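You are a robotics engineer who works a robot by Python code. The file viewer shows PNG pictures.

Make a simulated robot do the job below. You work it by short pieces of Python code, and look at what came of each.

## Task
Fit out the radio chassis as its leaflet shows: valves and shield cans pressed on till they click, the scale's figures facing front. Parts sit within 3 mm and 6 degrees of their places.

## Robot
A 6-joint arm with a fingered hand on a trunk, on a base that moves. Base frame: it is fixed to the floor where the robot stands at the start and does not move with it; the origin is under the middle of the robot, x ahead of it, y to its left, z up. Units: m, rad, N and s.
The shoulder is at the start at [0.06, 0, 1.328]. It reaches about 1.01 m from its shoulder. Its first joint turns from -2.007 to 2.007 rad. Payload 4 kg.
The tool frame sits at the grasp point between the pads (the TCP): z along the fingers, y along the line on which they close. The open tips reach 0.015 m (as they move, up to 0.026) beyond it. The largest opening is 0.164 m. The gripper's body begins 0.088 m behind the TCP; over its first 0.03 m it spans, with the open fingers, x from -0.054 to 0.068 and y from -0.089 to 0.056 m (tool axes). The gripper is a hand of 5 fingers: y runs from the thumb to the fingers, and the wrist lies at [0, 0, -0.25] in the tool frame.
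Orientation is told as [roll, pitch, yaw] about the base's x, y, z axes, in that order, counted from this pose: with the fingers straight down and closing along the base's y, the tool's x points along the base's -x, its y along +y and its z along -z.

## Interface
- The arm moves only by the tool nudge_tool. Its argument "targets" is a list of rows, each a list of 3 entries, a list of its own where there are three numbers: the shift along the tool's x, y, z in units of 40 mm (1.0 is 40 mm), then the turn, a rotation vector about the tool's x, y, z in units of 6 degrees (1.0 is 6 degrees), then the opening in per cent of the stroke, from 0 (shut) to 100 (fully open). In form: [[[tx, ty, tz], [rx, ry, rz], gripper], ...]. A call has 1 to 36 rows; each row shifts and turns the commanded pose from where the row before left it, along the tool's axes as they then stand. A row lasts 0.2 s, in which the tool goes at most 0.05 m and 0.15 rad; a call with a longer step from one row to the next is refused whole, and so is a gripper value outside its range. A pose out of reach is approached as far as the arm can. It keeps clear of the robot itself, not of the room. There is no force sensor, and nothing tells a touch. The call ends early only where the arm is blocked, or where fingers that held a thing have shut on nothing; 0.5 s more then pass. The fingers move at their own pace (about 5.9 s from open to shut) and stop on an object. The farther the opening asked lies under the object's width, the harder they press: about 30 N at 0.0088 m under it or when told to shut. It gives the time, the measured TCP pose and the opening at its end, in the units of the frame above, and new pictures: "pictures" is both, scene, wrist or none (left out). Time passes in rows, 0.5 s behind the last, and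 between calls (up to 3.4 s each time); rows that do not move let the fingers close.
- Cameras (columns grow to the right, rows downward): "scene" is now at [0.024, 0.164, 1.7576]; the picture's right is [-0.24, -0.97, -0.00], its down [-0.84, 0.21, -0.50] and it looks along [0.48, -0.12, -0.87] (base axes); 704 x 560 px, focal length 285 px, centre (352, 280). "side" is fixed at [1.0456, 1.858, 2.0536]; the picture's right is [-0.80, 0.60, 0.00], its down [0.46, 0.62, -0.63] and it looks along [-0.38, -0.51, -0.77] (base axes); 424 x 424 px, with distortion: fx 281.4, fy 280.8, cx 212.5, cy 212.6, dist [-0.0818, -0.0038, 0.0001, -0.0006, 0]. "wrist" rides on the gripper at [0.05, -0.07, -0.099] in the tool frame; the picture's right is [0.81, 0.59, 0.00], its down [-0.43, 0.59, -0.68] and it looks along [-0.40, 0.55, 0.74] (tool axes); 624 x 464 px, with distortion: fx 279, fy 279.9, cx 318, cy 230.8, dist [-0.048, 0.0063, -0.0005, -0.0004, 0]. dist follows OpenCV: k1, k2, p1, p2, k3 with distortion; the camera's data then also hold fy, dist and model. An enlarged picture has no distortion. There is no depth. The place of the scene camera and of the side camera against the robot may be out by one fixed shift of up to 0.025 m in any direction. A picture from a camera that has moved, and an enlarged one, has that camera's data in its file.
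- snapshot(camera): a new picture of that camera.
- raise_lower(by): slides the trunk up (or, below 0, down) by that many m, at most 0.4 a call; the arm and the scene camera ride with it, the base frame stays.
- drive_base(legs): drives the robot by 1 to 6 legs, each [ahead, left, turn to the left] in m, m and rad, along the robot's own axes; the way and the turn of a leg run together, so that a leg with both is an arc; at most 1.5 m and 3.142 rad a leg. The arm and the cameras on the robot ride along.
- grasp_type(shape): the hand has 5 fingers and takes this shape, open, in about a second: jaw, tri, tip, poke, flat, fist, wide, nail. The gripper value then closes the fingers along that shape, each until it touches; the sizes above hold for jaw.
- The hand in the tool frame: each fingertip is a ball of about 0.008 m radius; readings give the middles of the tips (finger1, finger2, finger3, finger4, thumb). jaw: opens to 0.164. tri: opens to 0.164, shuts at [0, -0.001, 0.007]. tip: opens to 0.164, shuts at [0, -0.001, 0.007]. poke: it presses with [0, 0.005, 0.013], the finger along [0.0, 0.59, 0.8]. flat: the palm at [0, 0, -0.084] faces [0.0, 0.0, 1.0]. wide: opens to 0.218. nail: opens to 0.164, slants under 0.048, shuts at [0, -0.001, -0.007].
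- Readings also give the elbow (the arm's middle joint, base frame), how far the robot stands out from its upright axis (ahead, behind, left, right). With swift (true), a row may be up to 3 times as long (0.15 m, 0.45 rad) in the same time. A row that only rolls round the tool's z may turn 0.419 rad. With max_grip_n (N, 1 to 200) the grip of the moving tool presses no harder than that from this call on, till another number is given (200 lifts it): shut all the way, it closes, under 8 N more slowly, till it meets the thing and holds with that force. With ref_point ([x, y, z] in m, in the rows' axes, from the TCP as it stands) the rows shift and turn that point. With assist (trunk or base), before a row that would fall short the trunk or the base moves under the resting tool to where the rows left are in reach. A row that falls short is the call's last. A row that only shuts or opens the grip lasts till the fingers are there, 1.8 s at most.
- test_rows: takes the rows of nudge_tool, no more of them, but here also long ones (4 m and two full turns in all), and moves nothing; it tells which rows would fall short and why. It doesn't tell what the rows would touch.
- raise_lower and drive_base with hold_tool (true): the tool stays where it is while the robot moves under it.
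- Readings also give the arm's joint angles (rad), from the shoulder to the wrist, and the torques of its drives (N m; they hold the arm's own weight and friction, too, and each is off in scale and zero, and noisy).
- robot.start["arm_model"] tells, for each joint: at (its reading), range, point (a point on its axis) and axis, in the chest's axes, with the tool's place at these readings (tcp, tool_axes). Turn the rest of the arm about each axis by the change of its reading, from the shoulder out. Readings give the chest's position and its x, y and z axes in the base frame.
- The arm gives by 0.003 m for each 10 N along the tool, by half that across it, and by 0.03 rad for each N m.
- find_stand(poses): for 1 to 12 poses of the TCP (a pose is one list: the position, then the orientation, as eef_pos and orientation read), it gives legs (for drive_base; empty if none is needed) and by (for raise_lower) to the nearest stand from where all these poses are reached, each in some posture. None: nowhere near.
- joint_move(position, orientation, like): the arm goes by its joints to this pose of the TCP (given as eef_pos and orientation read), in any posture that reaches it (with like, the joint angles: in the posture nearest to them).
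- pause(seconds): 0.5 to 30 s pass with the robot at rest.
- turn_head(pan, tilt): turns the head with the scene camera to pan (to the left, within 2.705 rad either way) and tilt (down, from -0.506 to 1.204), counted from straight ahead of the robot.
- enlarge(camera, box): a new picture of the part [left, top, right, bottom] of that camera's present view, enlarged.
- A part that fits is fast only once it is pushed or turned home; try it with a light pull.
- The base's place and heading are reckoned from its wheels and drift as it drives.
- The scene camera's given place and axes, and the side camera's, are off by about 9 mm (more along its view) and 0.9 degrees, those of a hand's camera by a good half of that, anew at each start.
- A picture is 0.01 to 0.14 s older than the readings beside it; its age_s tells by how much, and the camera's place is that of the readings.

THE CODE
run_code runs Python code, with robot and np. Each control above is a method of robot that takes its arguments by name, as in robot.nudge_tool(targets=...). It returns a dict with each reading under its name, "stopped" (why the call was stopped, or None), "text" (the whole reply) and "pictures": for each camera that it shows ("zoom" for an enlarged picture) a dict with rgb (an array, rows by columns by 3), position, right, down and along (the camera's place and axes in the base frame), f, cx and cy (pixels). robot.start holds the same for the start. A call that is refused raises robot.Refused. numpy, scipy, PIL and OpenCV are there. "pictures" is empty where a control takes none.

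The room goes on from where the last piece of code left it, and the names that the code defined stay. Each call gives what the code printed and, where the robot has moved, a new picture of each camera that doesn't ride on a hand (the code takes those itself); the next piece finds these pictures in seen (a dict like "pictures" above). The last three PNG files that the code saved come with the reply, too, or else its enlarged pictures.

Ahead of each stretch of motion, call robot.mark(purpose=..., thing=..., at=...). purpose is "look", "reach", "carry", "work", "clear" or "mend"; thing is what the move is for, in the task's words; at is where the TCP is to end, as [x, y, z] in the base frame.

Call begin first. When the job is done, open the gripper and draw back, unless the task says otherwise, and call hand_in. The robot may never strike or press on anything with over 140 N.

Request:
begin()

```text
The code runs in /workdir/runs/start0.
time: 0.0
eef_pos: [0.3401, -0.3511, 1.0993]
orientation: [-0.001, 0.001, -0.001]
grip_width: 0.1639
shape: jaw
fingertips: [[0.0857, -0.0278, 0.007], [0.0535, 0.0738, 0.0067], [-0.0533, 0.0725, 0.0074], [-0.0852, -0.028, 0.0072], [0.0006, -0.0903, 0.007]]
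joint angles: [0.899, 0.375, 0.0, 2.093, 0.0, 0.674, -2.47]
joint torques: [-0.32, -14.82, -0.08, -6.68, 0.02, -0.11, 0.03]
elbow: [0.1623, -0.128, 1.6415]
trunk travel left (down, up): [-0.856, 0.134]
robot x, y, heading: [0.0002, 0.0026, 0.003]
stands out: [0.436, 0.308, 0.308, 0.45]
chest position: [0.0007, -0.0002, 1.3278]
chest axes: [[1.0, 0.0, -0.0007], [0.0, 1.0, 0.0004], [0.0007, -0.0004, 1.0]]
head pan, tilt: [-0.244, 1.049]
at 0 s; pictures: scene, side
```

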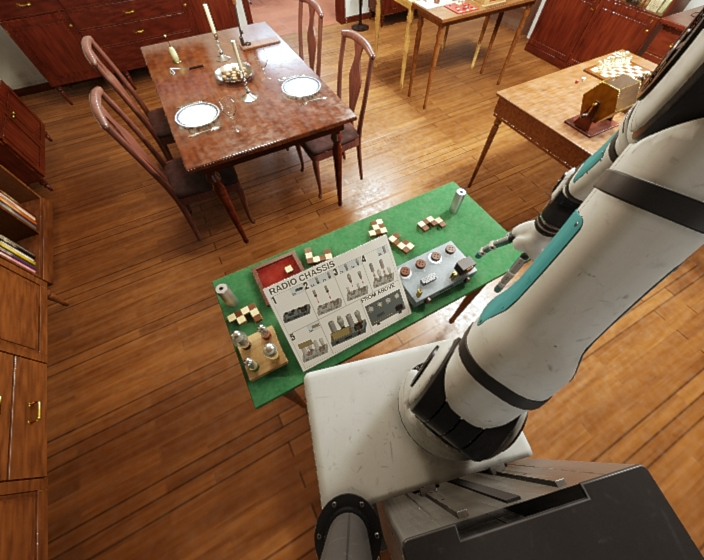

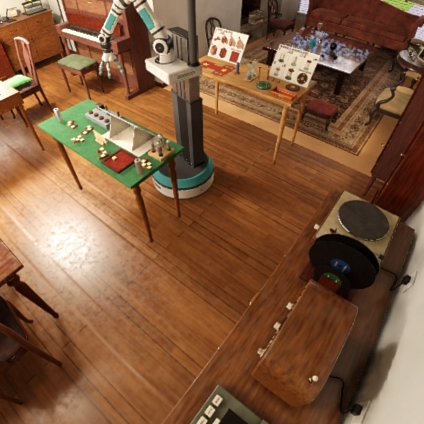

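```python
from PIL import Image
import cv2
def save(p,name,s=1):
    im=Image.fromarray(np.asarray(p['rgb']).astype(np.uint8))
    if s!=1: im=im.resize((int(im.width*s),int(im.height*s)),Image.LANCZOS)
    im.save(name)
Z={}
for n,b in dict(leaf=[255,225,425,380],chas=[385,225,495,315],valv=[205,275,305,390]).items():
    r=robot.enlarge(camera='scene',box=b)
    p=r['pictures']['zoom'];Z[n]=p
    print({k:(v if k!='rgb' else v.shape) for k,v in p.items()})
    save(p,n+'.png')
print(robot.start.keys())
print(robot.start['arm_model'])
```

```text
{'position': array([0.024 , 0.164 , 1.7576]), 'right': array([-2.424e-01, -9.702e-01, -3.000e-04]), 'down': array([-0.8414,  0.2104, -0.4978]), 'along': array([ 0.483 , -0.1205, -0.8673]), 'f': 1030.9, 'cx': 395.4, 'cy': 198.7, 'age_s': 0.019, 'rgb': (560, 704, 3)}
{'position': array([0.024 , 0.164 , 1.7576]), 'right': array([-2.424e-01, -9.702e-01, -3.000e-04]), 'down': array([-0.8414,  0.2104, -0.4978]), 'along': array([ 0.483 , -0.1205, -0.8673]), 'f': 1775.5, 'cx': -195.6, 'cy': 342.2, 'age_s': 0.019, 'rgb': (560, 704, 3)}
{'position': array([0.024 , 0.164 , 1.7576]), 'right': array([-2.424e-01, -9.702e-01, -3.000e-04]), 'down': array([-0.8414,  0.2104, -0.4978]), 'along': array([ 0.483 , -0.1205, -0.8673]), 'f': 1389.5, 'cx': 824.3, 'cy': 24.3, 'age_s': 0.019, 'rgb': (560, 704, 3)}
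dict_keys(['stopped', 'text', 'time', 'eef_pos', 'orientation', 'grip_width', 'shape', 'fingertips', 'joint angles', 'joint torques', 'elbow', 'trunk travel left (down, up)', 'robot x, y, heading', 'stands out', 'chest position', 'chest axes', 'head pan, tilt', 'pictures', 'arm_model'])
{'at': [0.89937, 0.37525, 0.0, 2.0923, -0.00017, 0.67422, -2.46999], 'range': [[-1.95477, 1.95477], [-0.31416, 2.70526], [0.0, 0.0], [0.03491, 2.56563], [-2.86234, 2.86234], [-1.41372, 1.41372], [-3.00197, 3.00197]], 'point': [[0.0592, 0.0005, -0.0996], [0.0591, 0.0006, 0.0004], [0.0831, -0.0297, 0.0989], [0.1618, -0.1288, 0.3144], [0.2311, -0.2159, 0.2378], [0.338, -0.3503, 0.0231], [0.338, -0.3504, -0.0469]], 'axis': [[0.0007, -0.0004, -1.0], [0.7829, 0.6222, 0.0003], [0.0, 0.0, 0.0], [0.7829, 0.6222, 0.0003], [0.3889, -0.489, -0.7808], [0.7828, 0.6222, 0.0002], [0.0006, -0.0004, -1.0]], 'slides': [False, False, False, False, False, False, False], 'tcp': [0.3381, -0.3504, -0.2269], 'tool_axes': [[-1.0, 0.0, -0.0006], [0.0, 1.0, -0.0004], [0.0006, -0.0004, -1.0]]}
at 0 s; pictures: leaf.png, chas.png, valv.png
```

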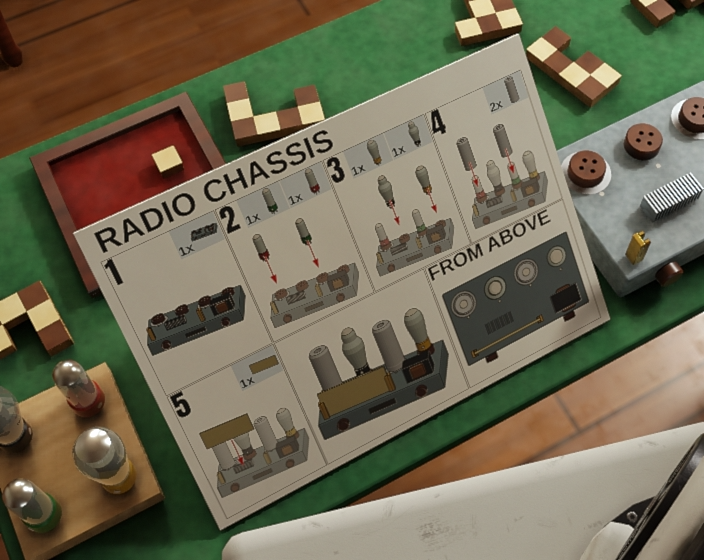

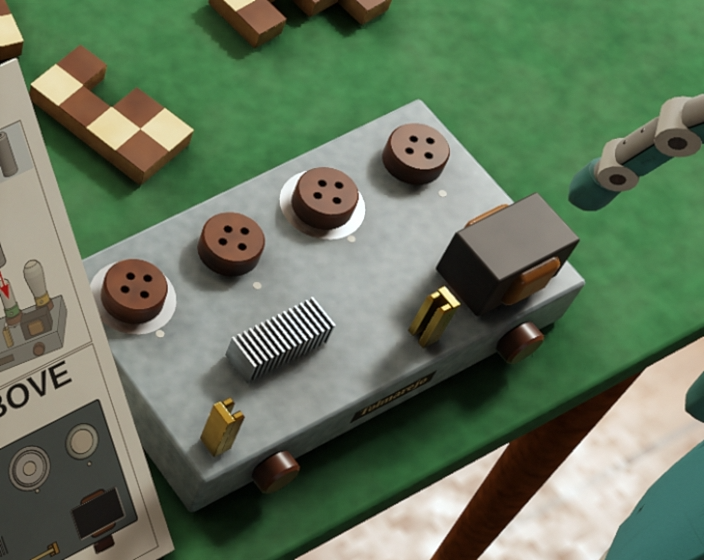

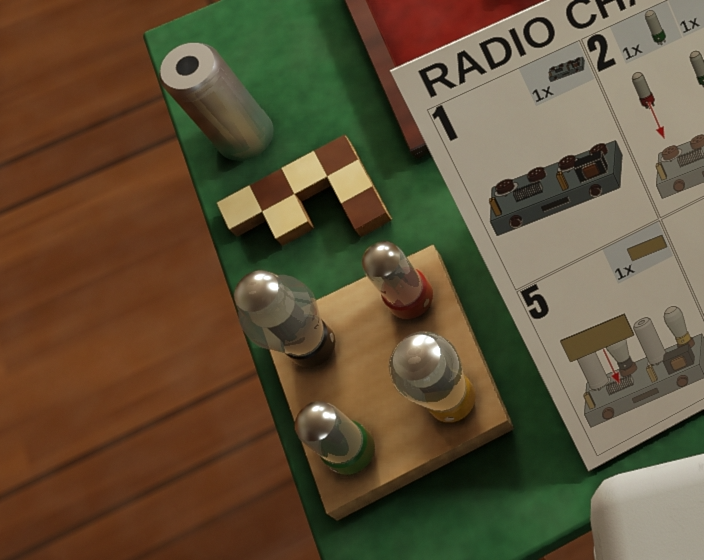

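```python
for n,b in dict(l2=[300,255,362,318],l3=[338,235,400,300],l5=[285,300,375,370]).items():
    r=robot.enlarge(camera='scene',box=b)
    p=r['pictures']['zoom'];Z[n]=p
    print({k:(v if k!='rgb' else v.shape) for k,v in p.items()})
    save(p,n+'.png',1.5)
```

```text
{'position': array([0.024 , 0.164 , 1.7576]), 'right': array([-2.424e-01, -9.702e-01, -3.000e-04]), 'down': array([-0.8414,  0.2104, -0.4978]), 'along': array([ 0.483 , -0.1205, -0.8673]), 'f': 2536.4, 'cx': 538.7, 'cy': 222.2, 'age_s': 0.019, 'rgb': (560, 704, 3)}
{'position': array([0.024 , 0.164 , 1.7576]), 'right': array([-2.424e-01, -9.702e-01, -3.000e-04]), 'down': array([-0.8414,  0.2104, -0.4978]), 'along': array([ 0.483 , -0.1205, -0.8673]), 'f': 2458.4, 'cx': 205.5, 'cy': 387.7, 'age_s': 0.019, 'rgb': (560, 704, 3)}
{'position': array([0.024 , 0.164 , 1.7576]), 'right': array([-2.424e-01, -9.702e-01, -3.000e-04]), 'down': array([-0.8414,  0.2104, -0.4978]), 'along': array([ 0.483 , -0.1205, -0.8673]), 'f': 2232.0, 'cx': 524.1, 'cy': -150.2, 'age_s': 0.019, 'rgb': (560, 704, 3)}
at 0 s; pictures: l2.png, l3.png, l5.png
```

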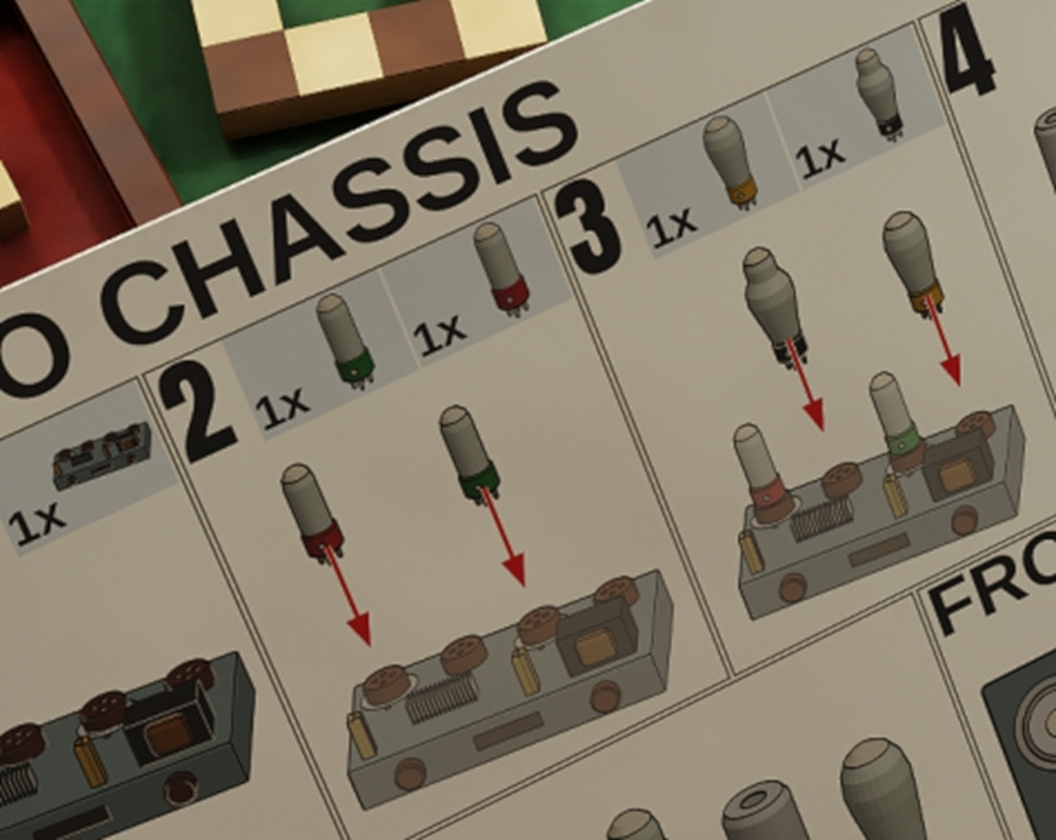

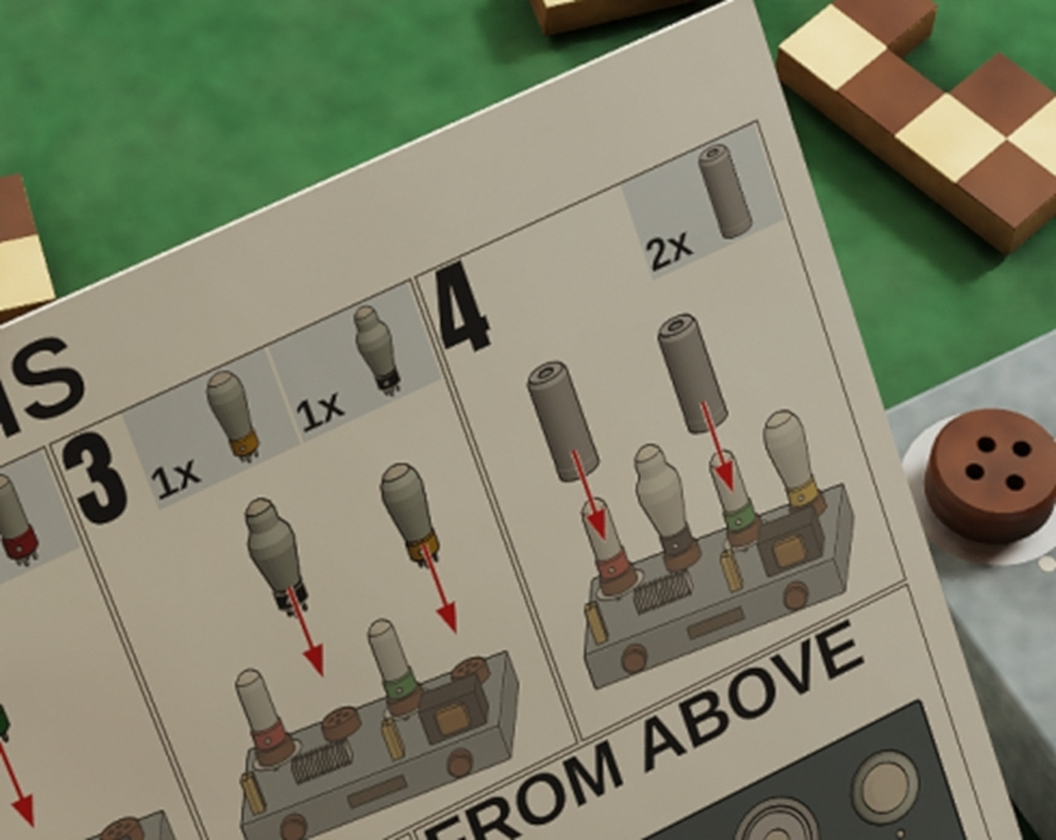

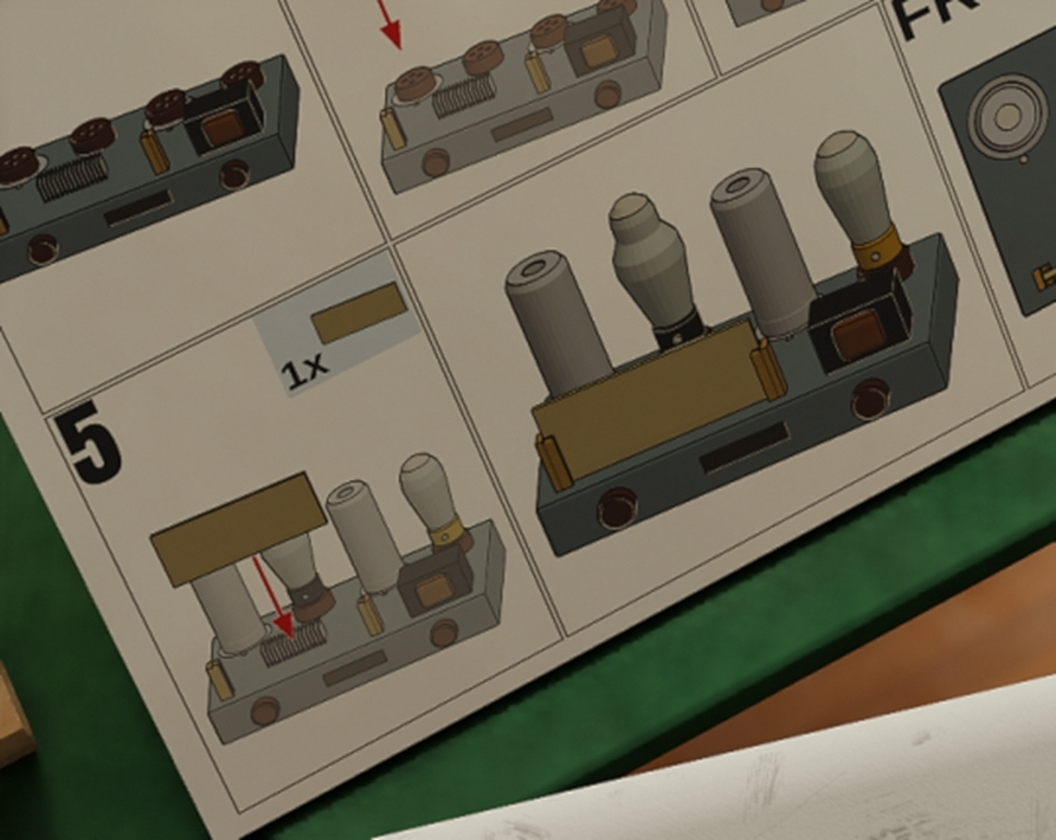

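```python
for n,b in dict(s1=[30,80,190,200],s2=[85,100,175,180]).items():
    r=robot.enlarge(camera='side',box=b)
    p=r['pictures']['zoom'];Z[n]=p
    print({k:(v if k!='rgb' else v.shape) for k,v in p.items()})
    save(p,n+'.png',2.2)
r=robot.snapshot(camera='wrist'); p=r['pictures']['wrist']; Z['w0']=p
print({k:(v if k!='rgb' else v.shape) for k,v in p.items()})
save(p,'w0.png',1.6)
```

```text
{'position': array([1.0456, 1.858 , 2.0536]), 'right': array([-0.8003,  0.5997,  0.    ]), 'down': array([ 0.4641,  0.6193, -0.6333]), 'along': array([-0.3798, -0.5068, -0.7739]), 'f': 695.1, 'cx': 479.6, 'cy': 402.4, 'age_s': 0.087, 'rgb': (424, 424, 3)}
{'position': array([1.0456, 1.858 , 2.0536]), 'right': array([-0.8003,  0.5997,  0.    ]), 'down': array([ 0.4641,  0.6193, -0.6333]), 'along': array([-0.3798, -0.5068, -0.7739]), 'f': 1268.9, 'cx': 593.6, 'cy': 548.5, 'age_s': 0.087, 'rgb': (424, 424, 3)}
{'position': array([ 0.29  , -0.4207,  1.1982]), 'right': array([-0.8083,  0.5888,  0.0016]), 'down': array([0.4338, 0.5939, 0.6775]), 'along': array([ 0.3979,  0.5484, -0.7355]), 'f': 279.0, 'cx': 318.0, 'cy': 230.8, 'fy': 279.9, 'dist': array([-0.048 ,  0.0063, -0.0005, -0.0004,  0.    ]), 'model': 'radial', 'age_s': 0.033, 'rgb': (464, 624, 3)}
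at 0 s; pictures: s1.png, s2.png, w0.png
```

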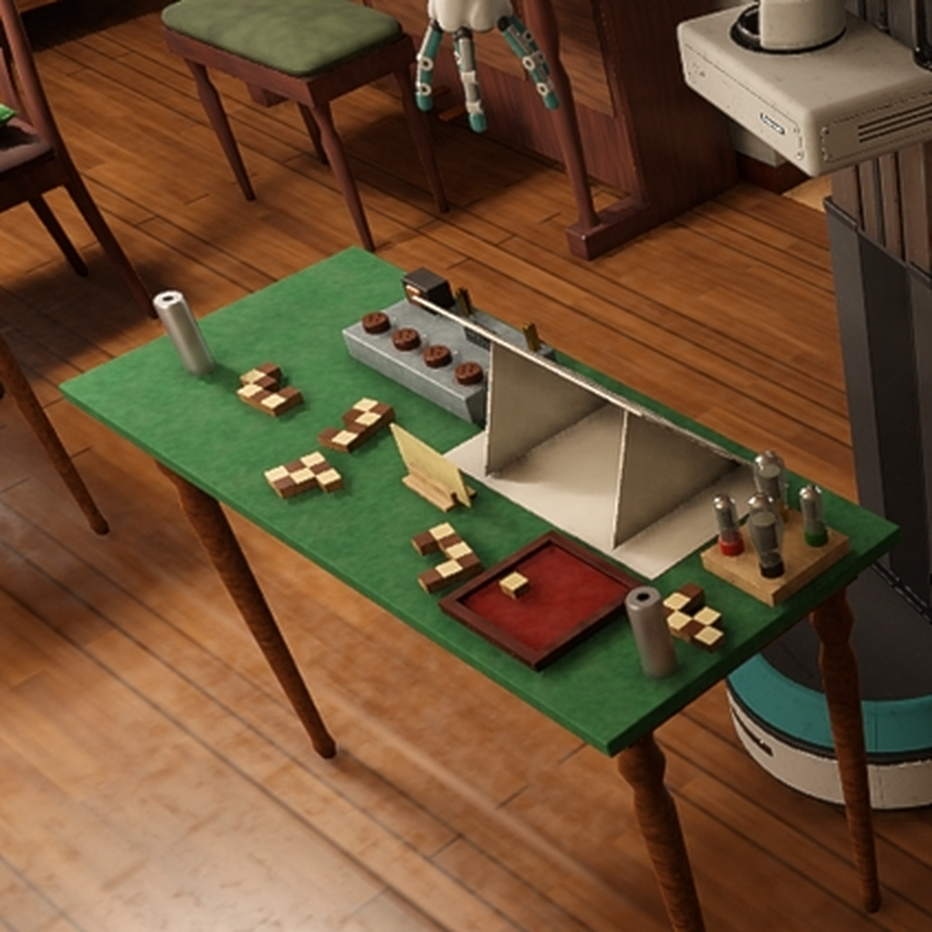

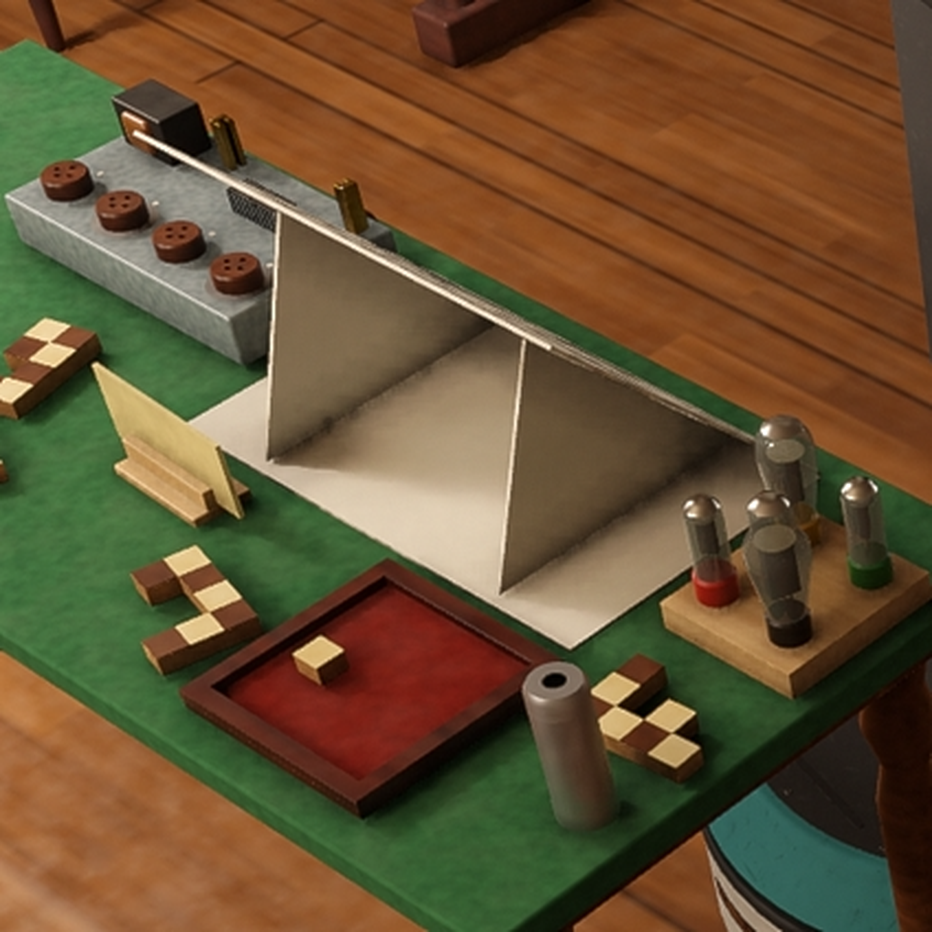

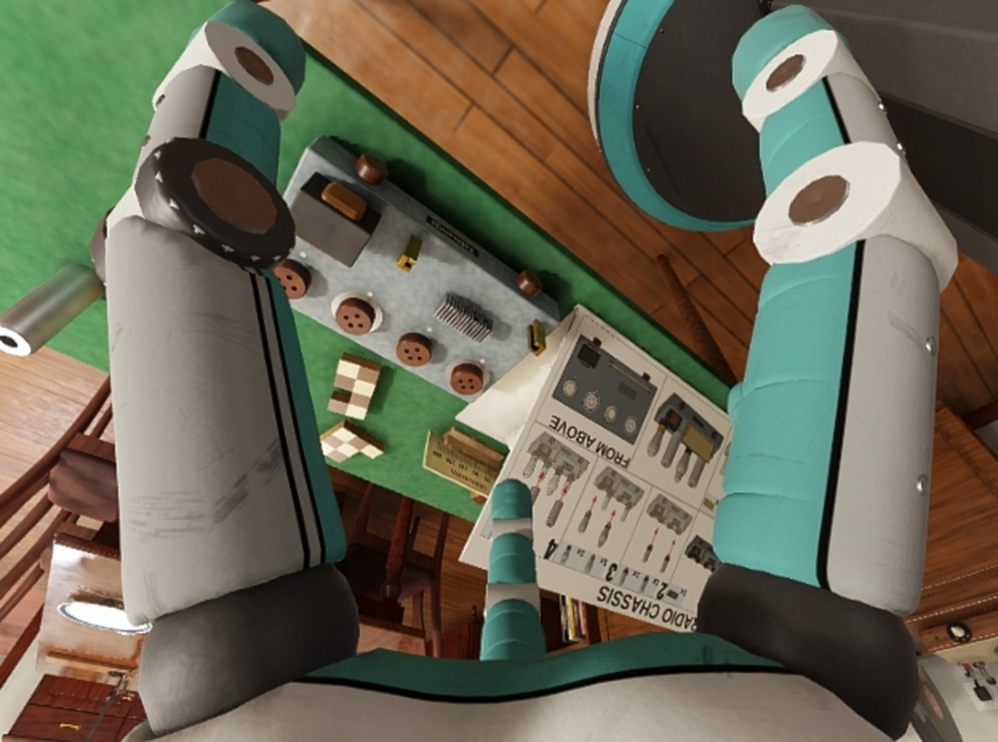

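```python
def zoom(cam,b,n,s=1.5):
    r=robot.enlarge(camera=cam,box=[int(round(x)) for x in b])
    p=r['pictures']['zoom'];Z[n]=p
    if s: save(p,n+'.png',s)
    return p
p=zoom('wrist',[170,120,340,260],'w0c'); print({k:(v if k!='rgb' else v.shape) for k,v in p.items()})
p=zoom('wrist',[250,250,340,320],'w0s')
p=zoom('scene',[222,315,292,385],'v0')
```

```text
{'position': array([ 0.29  , -0.4207,  1.1982]), 'right': array([-0.8083,  0.5888,  0.0016]), 'down': array([0.4338, 0.5939, 0.6775]), 'along': array([ 0.3979,  0.5484, -0.7355]), 'f': 899.1, 'cx': 519.4, 'cy': 363.0, 'age_s': 0.033, 'rgb': (458, 624, 3)}
at 0 s; pictures: w0c.png, w0s.png, v0.png
```

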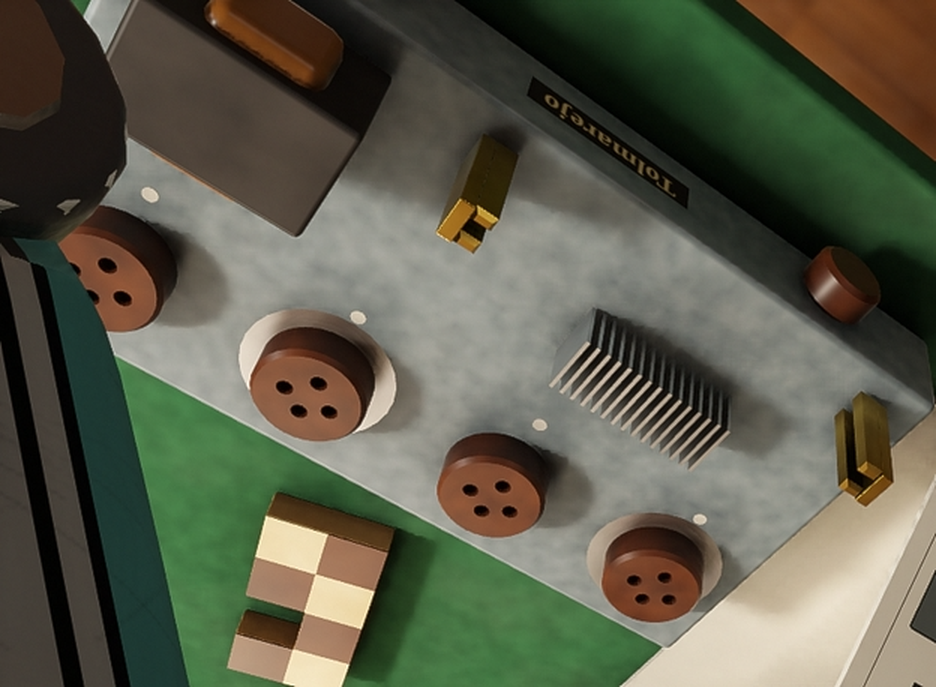

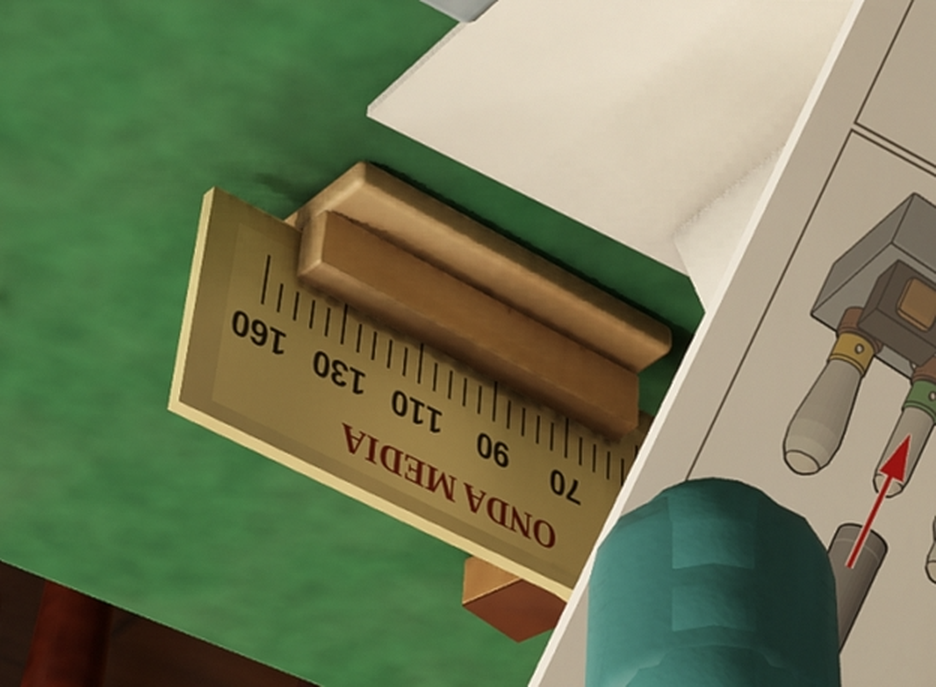

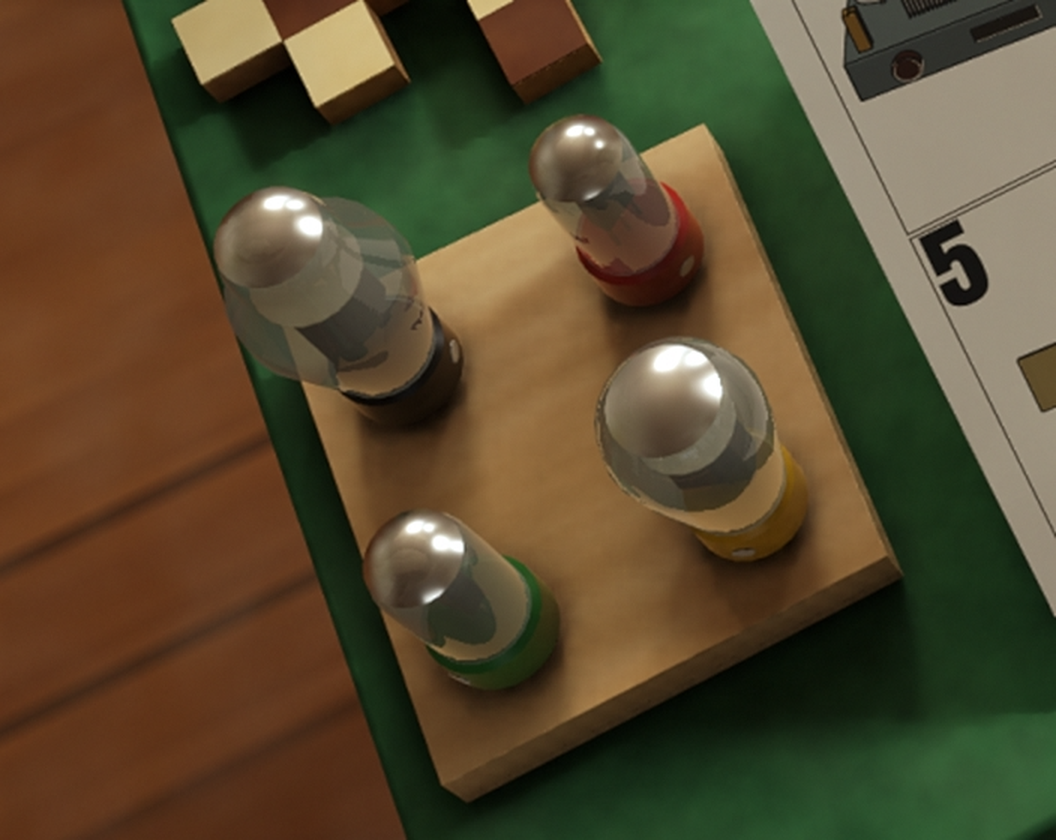

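```python
p=zoom('scene',[395,240,460,292],'c1')
p=zoom('scene',[238,350,270,378],'vg')
p=zoom('scene',[355,278,415,335],'lab')
```

```text
at 0 s; pictures: c1.png, vg.png, lab.png
```

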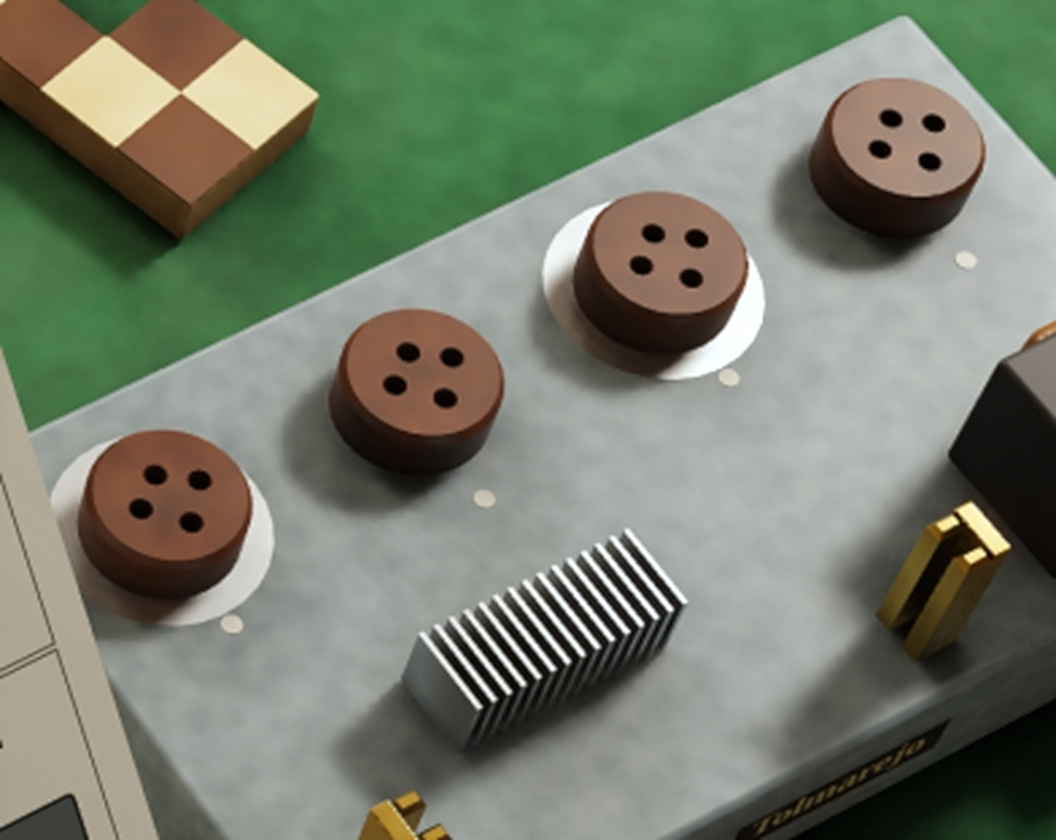

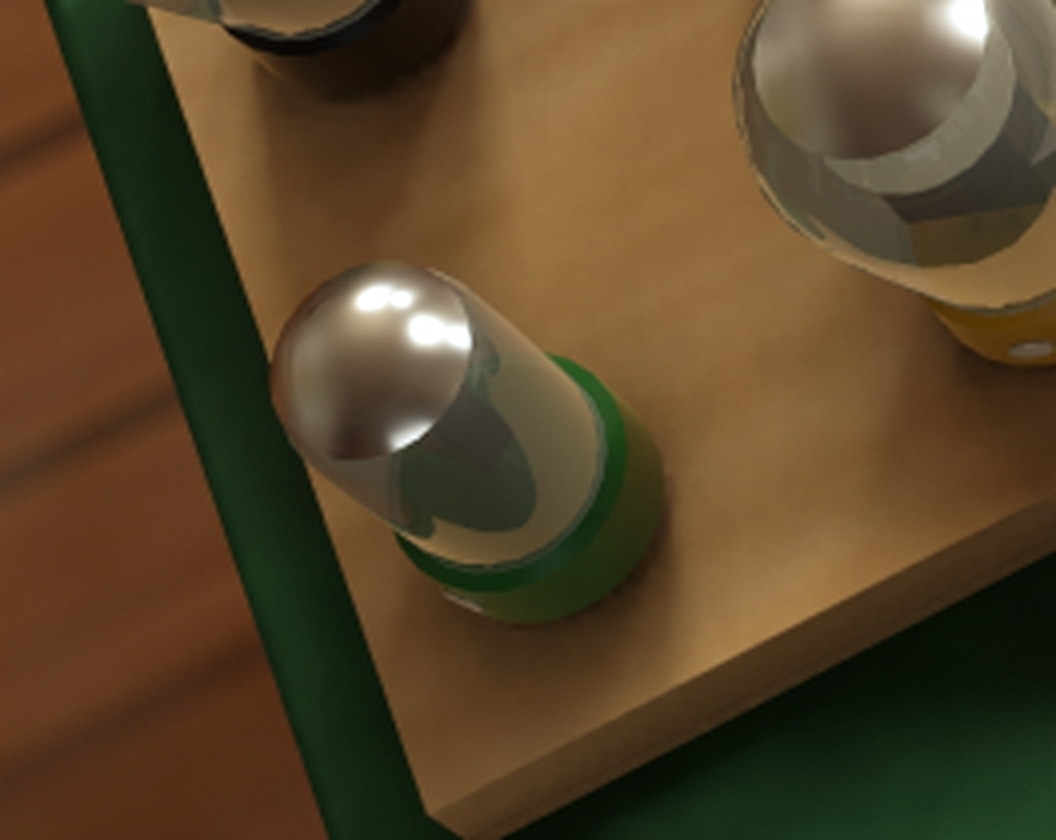

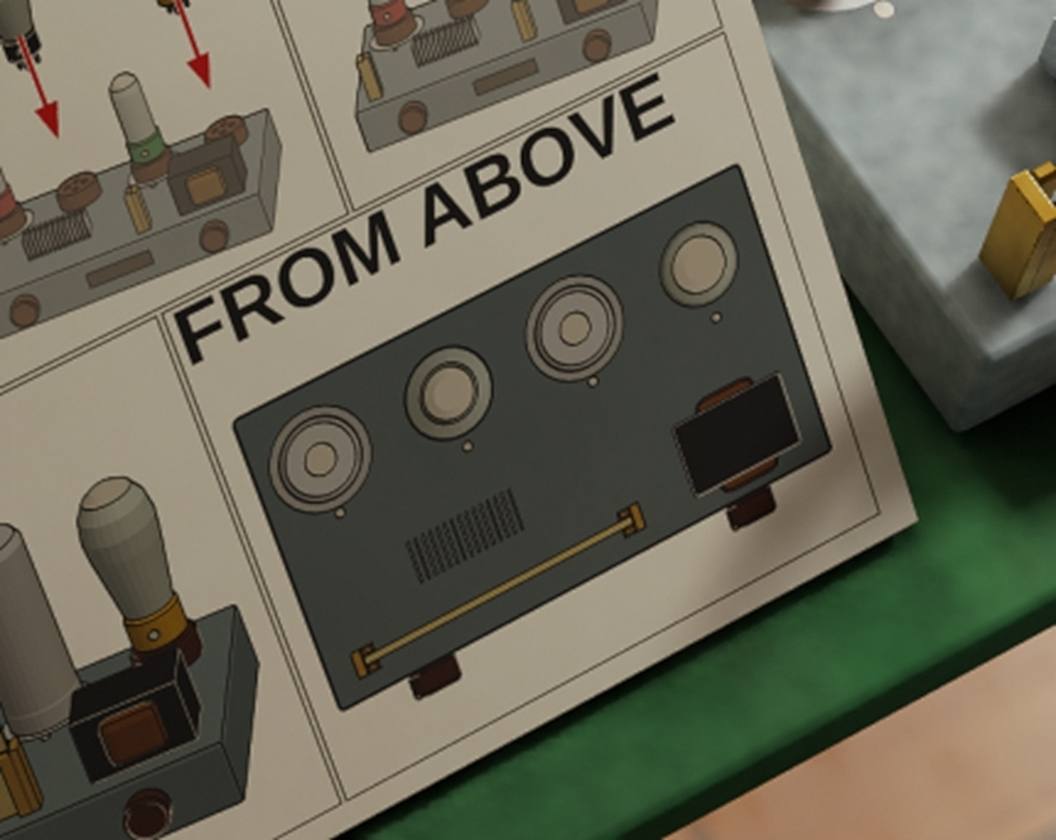

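```python
np.set_printoptions(precision=4,suppress=True,linewidth=150)
from scipy.spatial.transform import Rotation as Rot
from scipy.optimize import least_squares
def camR(p): return np.array([p['right'],p['down'],p['along']]).T
def nray(p,uv,s=1):
    u=(uv[0]+0.5)/s-0.5 if s!=1 else uv[0]; v=(uv[1]+0.5)/s-0.5 if s!=1 else uv[1]
    fy=p.get('fy',p['f'])
    if 'dist' in p:
        K=np.array([[p['f'],0,p['cx']],[0,fy,p['cy']],[0,0,1.]])
        x,y=cv2.undistortPoints(np.array([[[u,v]]],float),K,np.array(p['dist'],float))[0,0]
    else: x,y=(u-p['cx'])/p['f'],(v-p['cy'])/fy
    return np.array([x,y,1.])
def ray(p,uv,s=1):
    d=camR(p)@nray(p,uv,s); return np.array(p['position']),d/np.linalg.norm(d)
def onz(p,uv,z,s=1):
    o,d=ray(p,uv,s); return o+d*(z-o[2])/d[2]
def tri(rays):
    A=np.zeros((3,3));b=np.zeros(3)
    for o,d in rays:
        M=np.eye(3)-np.outer(d,d);A+=M;b+=M@o
    X=np.linalg.solve(A,b)
    return X,[round(float(np.linalg.norm(np.cross(X-o,d))),4) for o,d in rays]
def proj(p,X,s=1):
    c=camR(p).T@(np.array(X)-p['position']);x,y=c[0]/c[2],c[1]/c[2]
    if 'dist' in p:
        k1,k2,p1,p2,k3=p['dist'];r2=x*x+y*y;k=1+k1*r2+k2*r2*r2
        x,y=x*k+2*p1*x*y+p2*(r2+2*x*x),y*k+p1*(r2+2*y*y)+2*p2*x*y
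    return (np.array([p['f']*x+p['cx'],p.get('fy',p['f'])*y+p['cy']])+0.5)*s-0.5
def blob(p,uv,s,rad,dark=True):
    g=np.asarray(p['rgb']).astype(float); g=g[...,0] if dark else g.mean(2)
    u,v=(np.array(uv)+0.5)/s-0.5
    for it in range(3):
        yy,xx=np.mgrid[:g.shape[0],:g.shape[1]]; rr=np.hypot(xx-u,yy-v)
        m=rr<=rad; bg=np.median(g[(rr>rad-1.5)&m]); fg=np.median(g[rr<max(1.2,rad*0.25)])
        w=np.clip(((g-bg)/(fg-bg)-0.25)/0.5,0,1)*m
        u,v=(w*xx).sum()/w.sum(),(w*yy).sum()/w.sum()
    return np.array([u,v])
# hole order: front, left, back, right
hs=[[(190,522),(140,509),(155,475),(199,480)],[(445,398),(394,385),(407,352),(451,357)],[(691,278),(641,265),(652,233),(696,238)],[(930,161),(879,149),(890,118),(933,123)]]
hw=[[(664,577),(668,599),(641,598),(634,580)],[(502,486),(509,511),(481,510),(470,490)],[(318,383),(328,412),(298,411),(284,387)],[(107,265),(122,297),None,None]]
ds=[(231,624),(484,498),(729,377),(965,260)];dw=[(699,519),(539,424),(358,317),(150,194)]
OBS=[]  # (pic name, point name, uv)
for i in range(4):
    for j in range(4):
        a=blob(Z['c1'],hs[i][j],1.5,12); OBS.append(('c1',f'h{i}{j}',a))
        if hw[i][j]:
            b=blob(Z['w0c'],hw[i][j],1.5,8.5); OBS.append(('w0c',f'h{i}{j}',b))
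            print(i,j,tri([ray(Z['c1'],a),ray(Z['w0c'],b)]))
    a=blob(Z['c1'],ds[i],1.5,10,False);b=blob(Z['w0c'],dw[i],1.5,8,False)
    OBS.append(('c1',f'd{i}',a));OBS.append(('w0c',f'd{i}',b))
    print('dot',tri([ray(Z['c1'],a),ray(Z['w0c'],b)]))
# side
for i,uv in enumerate([(237,265),(178,233),(121,203),(66,173)]):
    a=np.mean(hs[i],0)
    print(tri([ray(Z['c1'],a,1.5),ray(Z['s2'],uv,2.2)]))
print('canL',tri([ray(Z['valv'],(187,65)),ray(Z['s2'],(554,681),2.2)]))
for n,a,b in [('red',(577,158),(702,511)),('black',(272,238),(771,510)),('green',(415,558),(859,493)),('yellow',(665,400),(782,437))]:
    print(n,tri([ray(Z['v0'],a,1.5),ray(Z['s2'],b,2.2)]))
print('block corner',tri([ray(Z['v0'],(705,124),1.5),ray(Z['s2'],(661,598),2.2)]))
print('leaf top R',tri([ray(Z['leaf'],(519,35)),ray(Z['s2'],(135,133),2.2),ray(Z['w0'],(459,561),1.6)]))
print('leaf top L',tri([ray(Z['leaf'],(74,232)),ray(Z['s2'],(549,347),2.2)]))
print('leaf bot R',tri([ray(Z['leaf'],(609,320)),ray(Z['w0'],(580,305),1.6)]))
print('scale TR',tri([ray(Z['w0s'],(172,408),1.5),ray(Z['s2'],(95,364),2.2)]))
p=zoom('scene',[438,180,482,222],'canR')
p=zoom('side',[140,125,178,165],'sv',2.4)
p=zoom('side',[42,95,92,140],'sc',2.4)
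```

```text
0 0 (array([ 0.5194, -0.1704,  0.8452]), [0.0041, 0.0041])
0 1 (array([ 0.5258, -0.1604,  0.8447]), [0.004, 0.004])
0 2 (array([ 0.5335, -0.1667,  0.845 ]), [0.0038, 0.0038])
0 3 (array([ 0.5294, -0.176 ,  0.8455]), [0.0038, 0.0038])
dot (array([ 0.4995, -0.1754,  0.8308]), [0.0046, 0.0046])
1 0 (array([ 0.5343, -0.2382,  0.8493]), [0.0035, 0.0035])
1 1 (array([ 0.5409, -0.2283,  0.8487]), [0.0034, 0.0034])
1 2 (array([ 0.5483, -0.2344,  0.8491]), [0.0032, 0.0032])
1 3 (array([ 0.5442, -0.2436,  0.8497]), [0.0032, 0.0032])
dot (array([ 0.5144, -0.2433,  0.8352]), [0.0042, 0.0042])
2 0 (array([ 0.5484, -0.3047,  0.8543]), [0.0028, 0.0028])
2 1 (array([ 0.5551, -0.295 ,  0.8535]), [0.0027, 0.0027])
2 2 (array([ 0.5625, -0.3011,  0.8539]), [0.0025, 0.0025])
2 3 (array([ 0.5583, -0.3101,  0.8547]), [0.0025, 0.0025])
dot (array([ 0.5292, -0.3097,  0.8403]), [0.0032, 0.0032])
3 0 (array([ 0.5616, -0.3697,  0.8602]), [0.0019, 0.0019])
3 1 (array([ 0.5685, -0.3603,  0.8591]), [0.0018, 0.0018])
dot (array([ 0.5416, -0.3746,  0.8471]), [0.0028, 0.0028])
(array([ 0.5401, -0.1793,  0.836 ]), [0.0129, 0.0129])
(array([ 0.559 , -0.2506,  0.8349]), [0.0129, 0.0129])
(array([ 0.5781, -0.3223,  0.8329]), [0.0126, 0.0126])
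(array([ 0.5966, -0.3938,  0.8317]), [0.0123, 0.0123])
canL (array([0.5925, 0.4817, 0.8969]), [0.0126, 0.0126])
red (array([0.4224, 0.364 , 0.8813]), [0.0142, 0.0142])
black (array([0.4036, 0.4336, 0.9161]), [0.0135, 0.0135])
green (array([0.3252, 0.4118, 0.883 ]), [0.0157, 0.0157])
yellow (array([0.3449, 0.3437, 0.8971]), [0.0148, 0.0148])
block corner (array([0.456 , 0.3431, 0.8099]), [0.0149, 0.0149])
leaf top R (array([ 0.5958, -0.098 ,  1.0034]), [0.0079, 0.0148, 0.0075])
leaf top L (array([0.4866, 0.3184, 1.0092]), [0.0125, 0.0125])
leaf bot R (array([ 0.3836, -0.1476,  0.7852]), [0.0086, 0.0086])
scale TR (array([ 0.6829, -0.0909,  0.8553]), [0.0116, 0.0116])
at 0 s; pictures: canR.png, sv.png, sc.png
```

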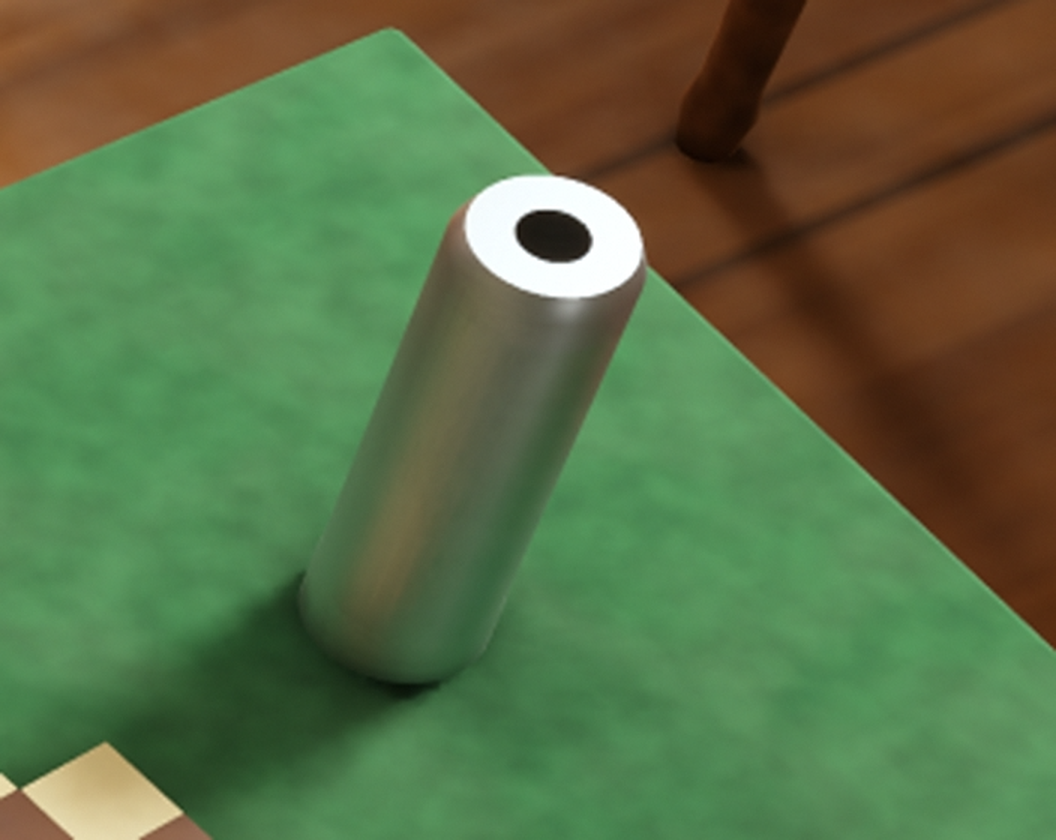

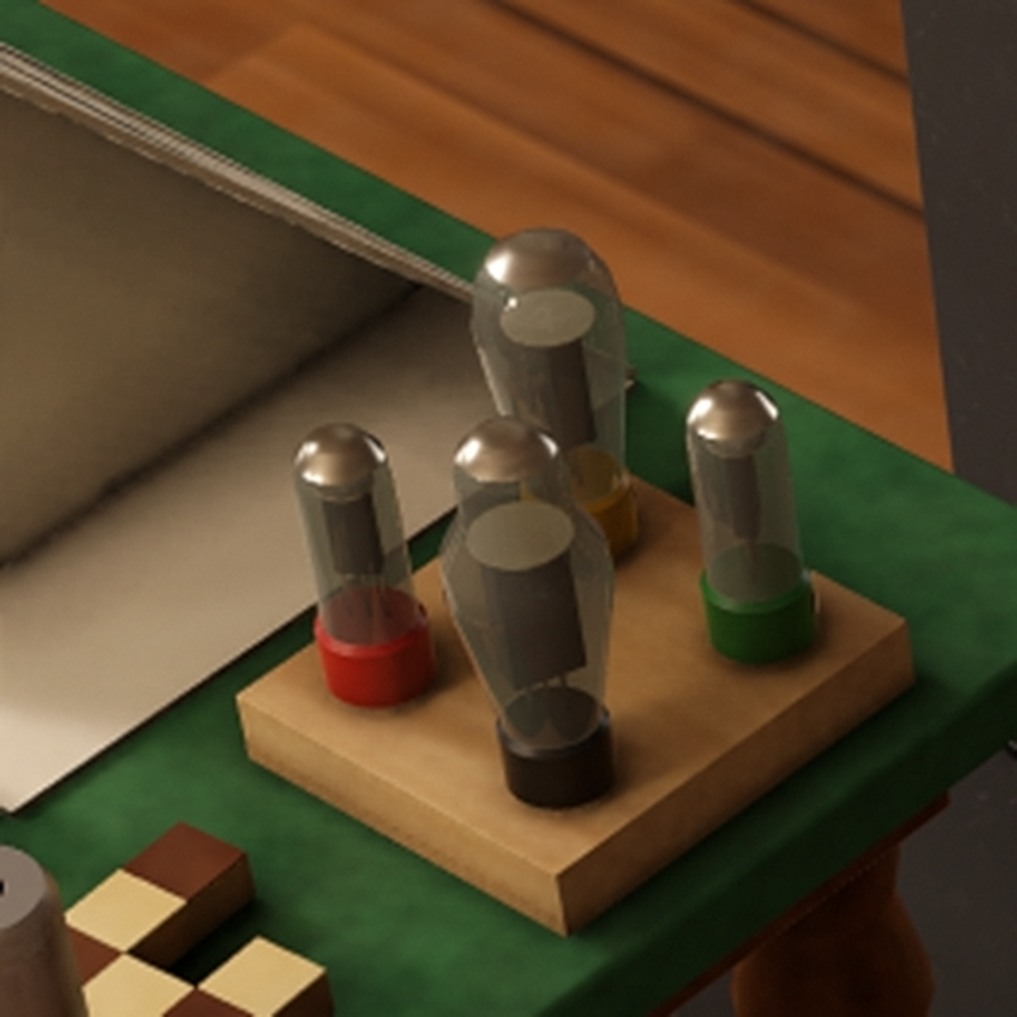

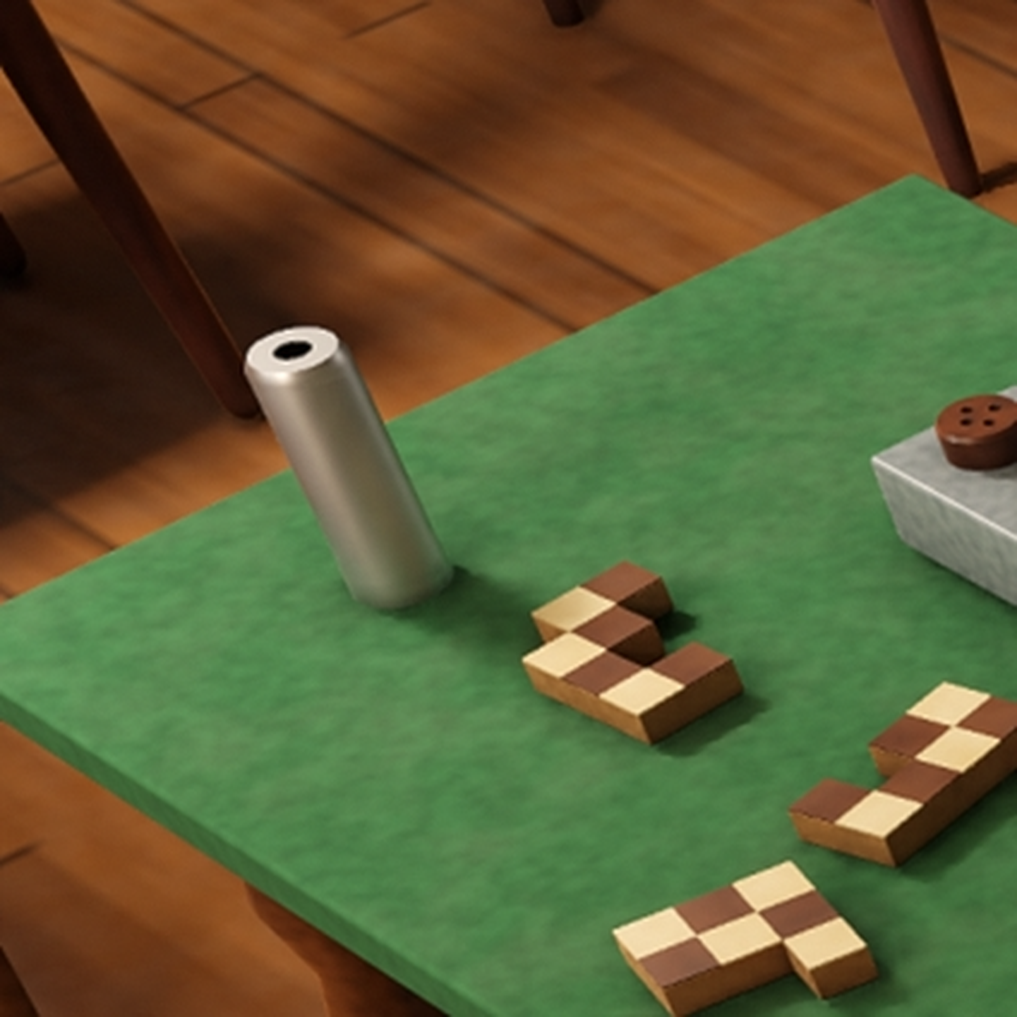

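```python
p=zoom('side',[85,20,145,85],'hand_s',2.4)
p=zoom('scene',[465,180,595,300],'hand_c',1.5)
p=zoom('wrist',[270,170,470,400],'w0l',1.6)
```

```text
at 0 s; pictures: hand_s.png, hand_c.png, w0l.png
```

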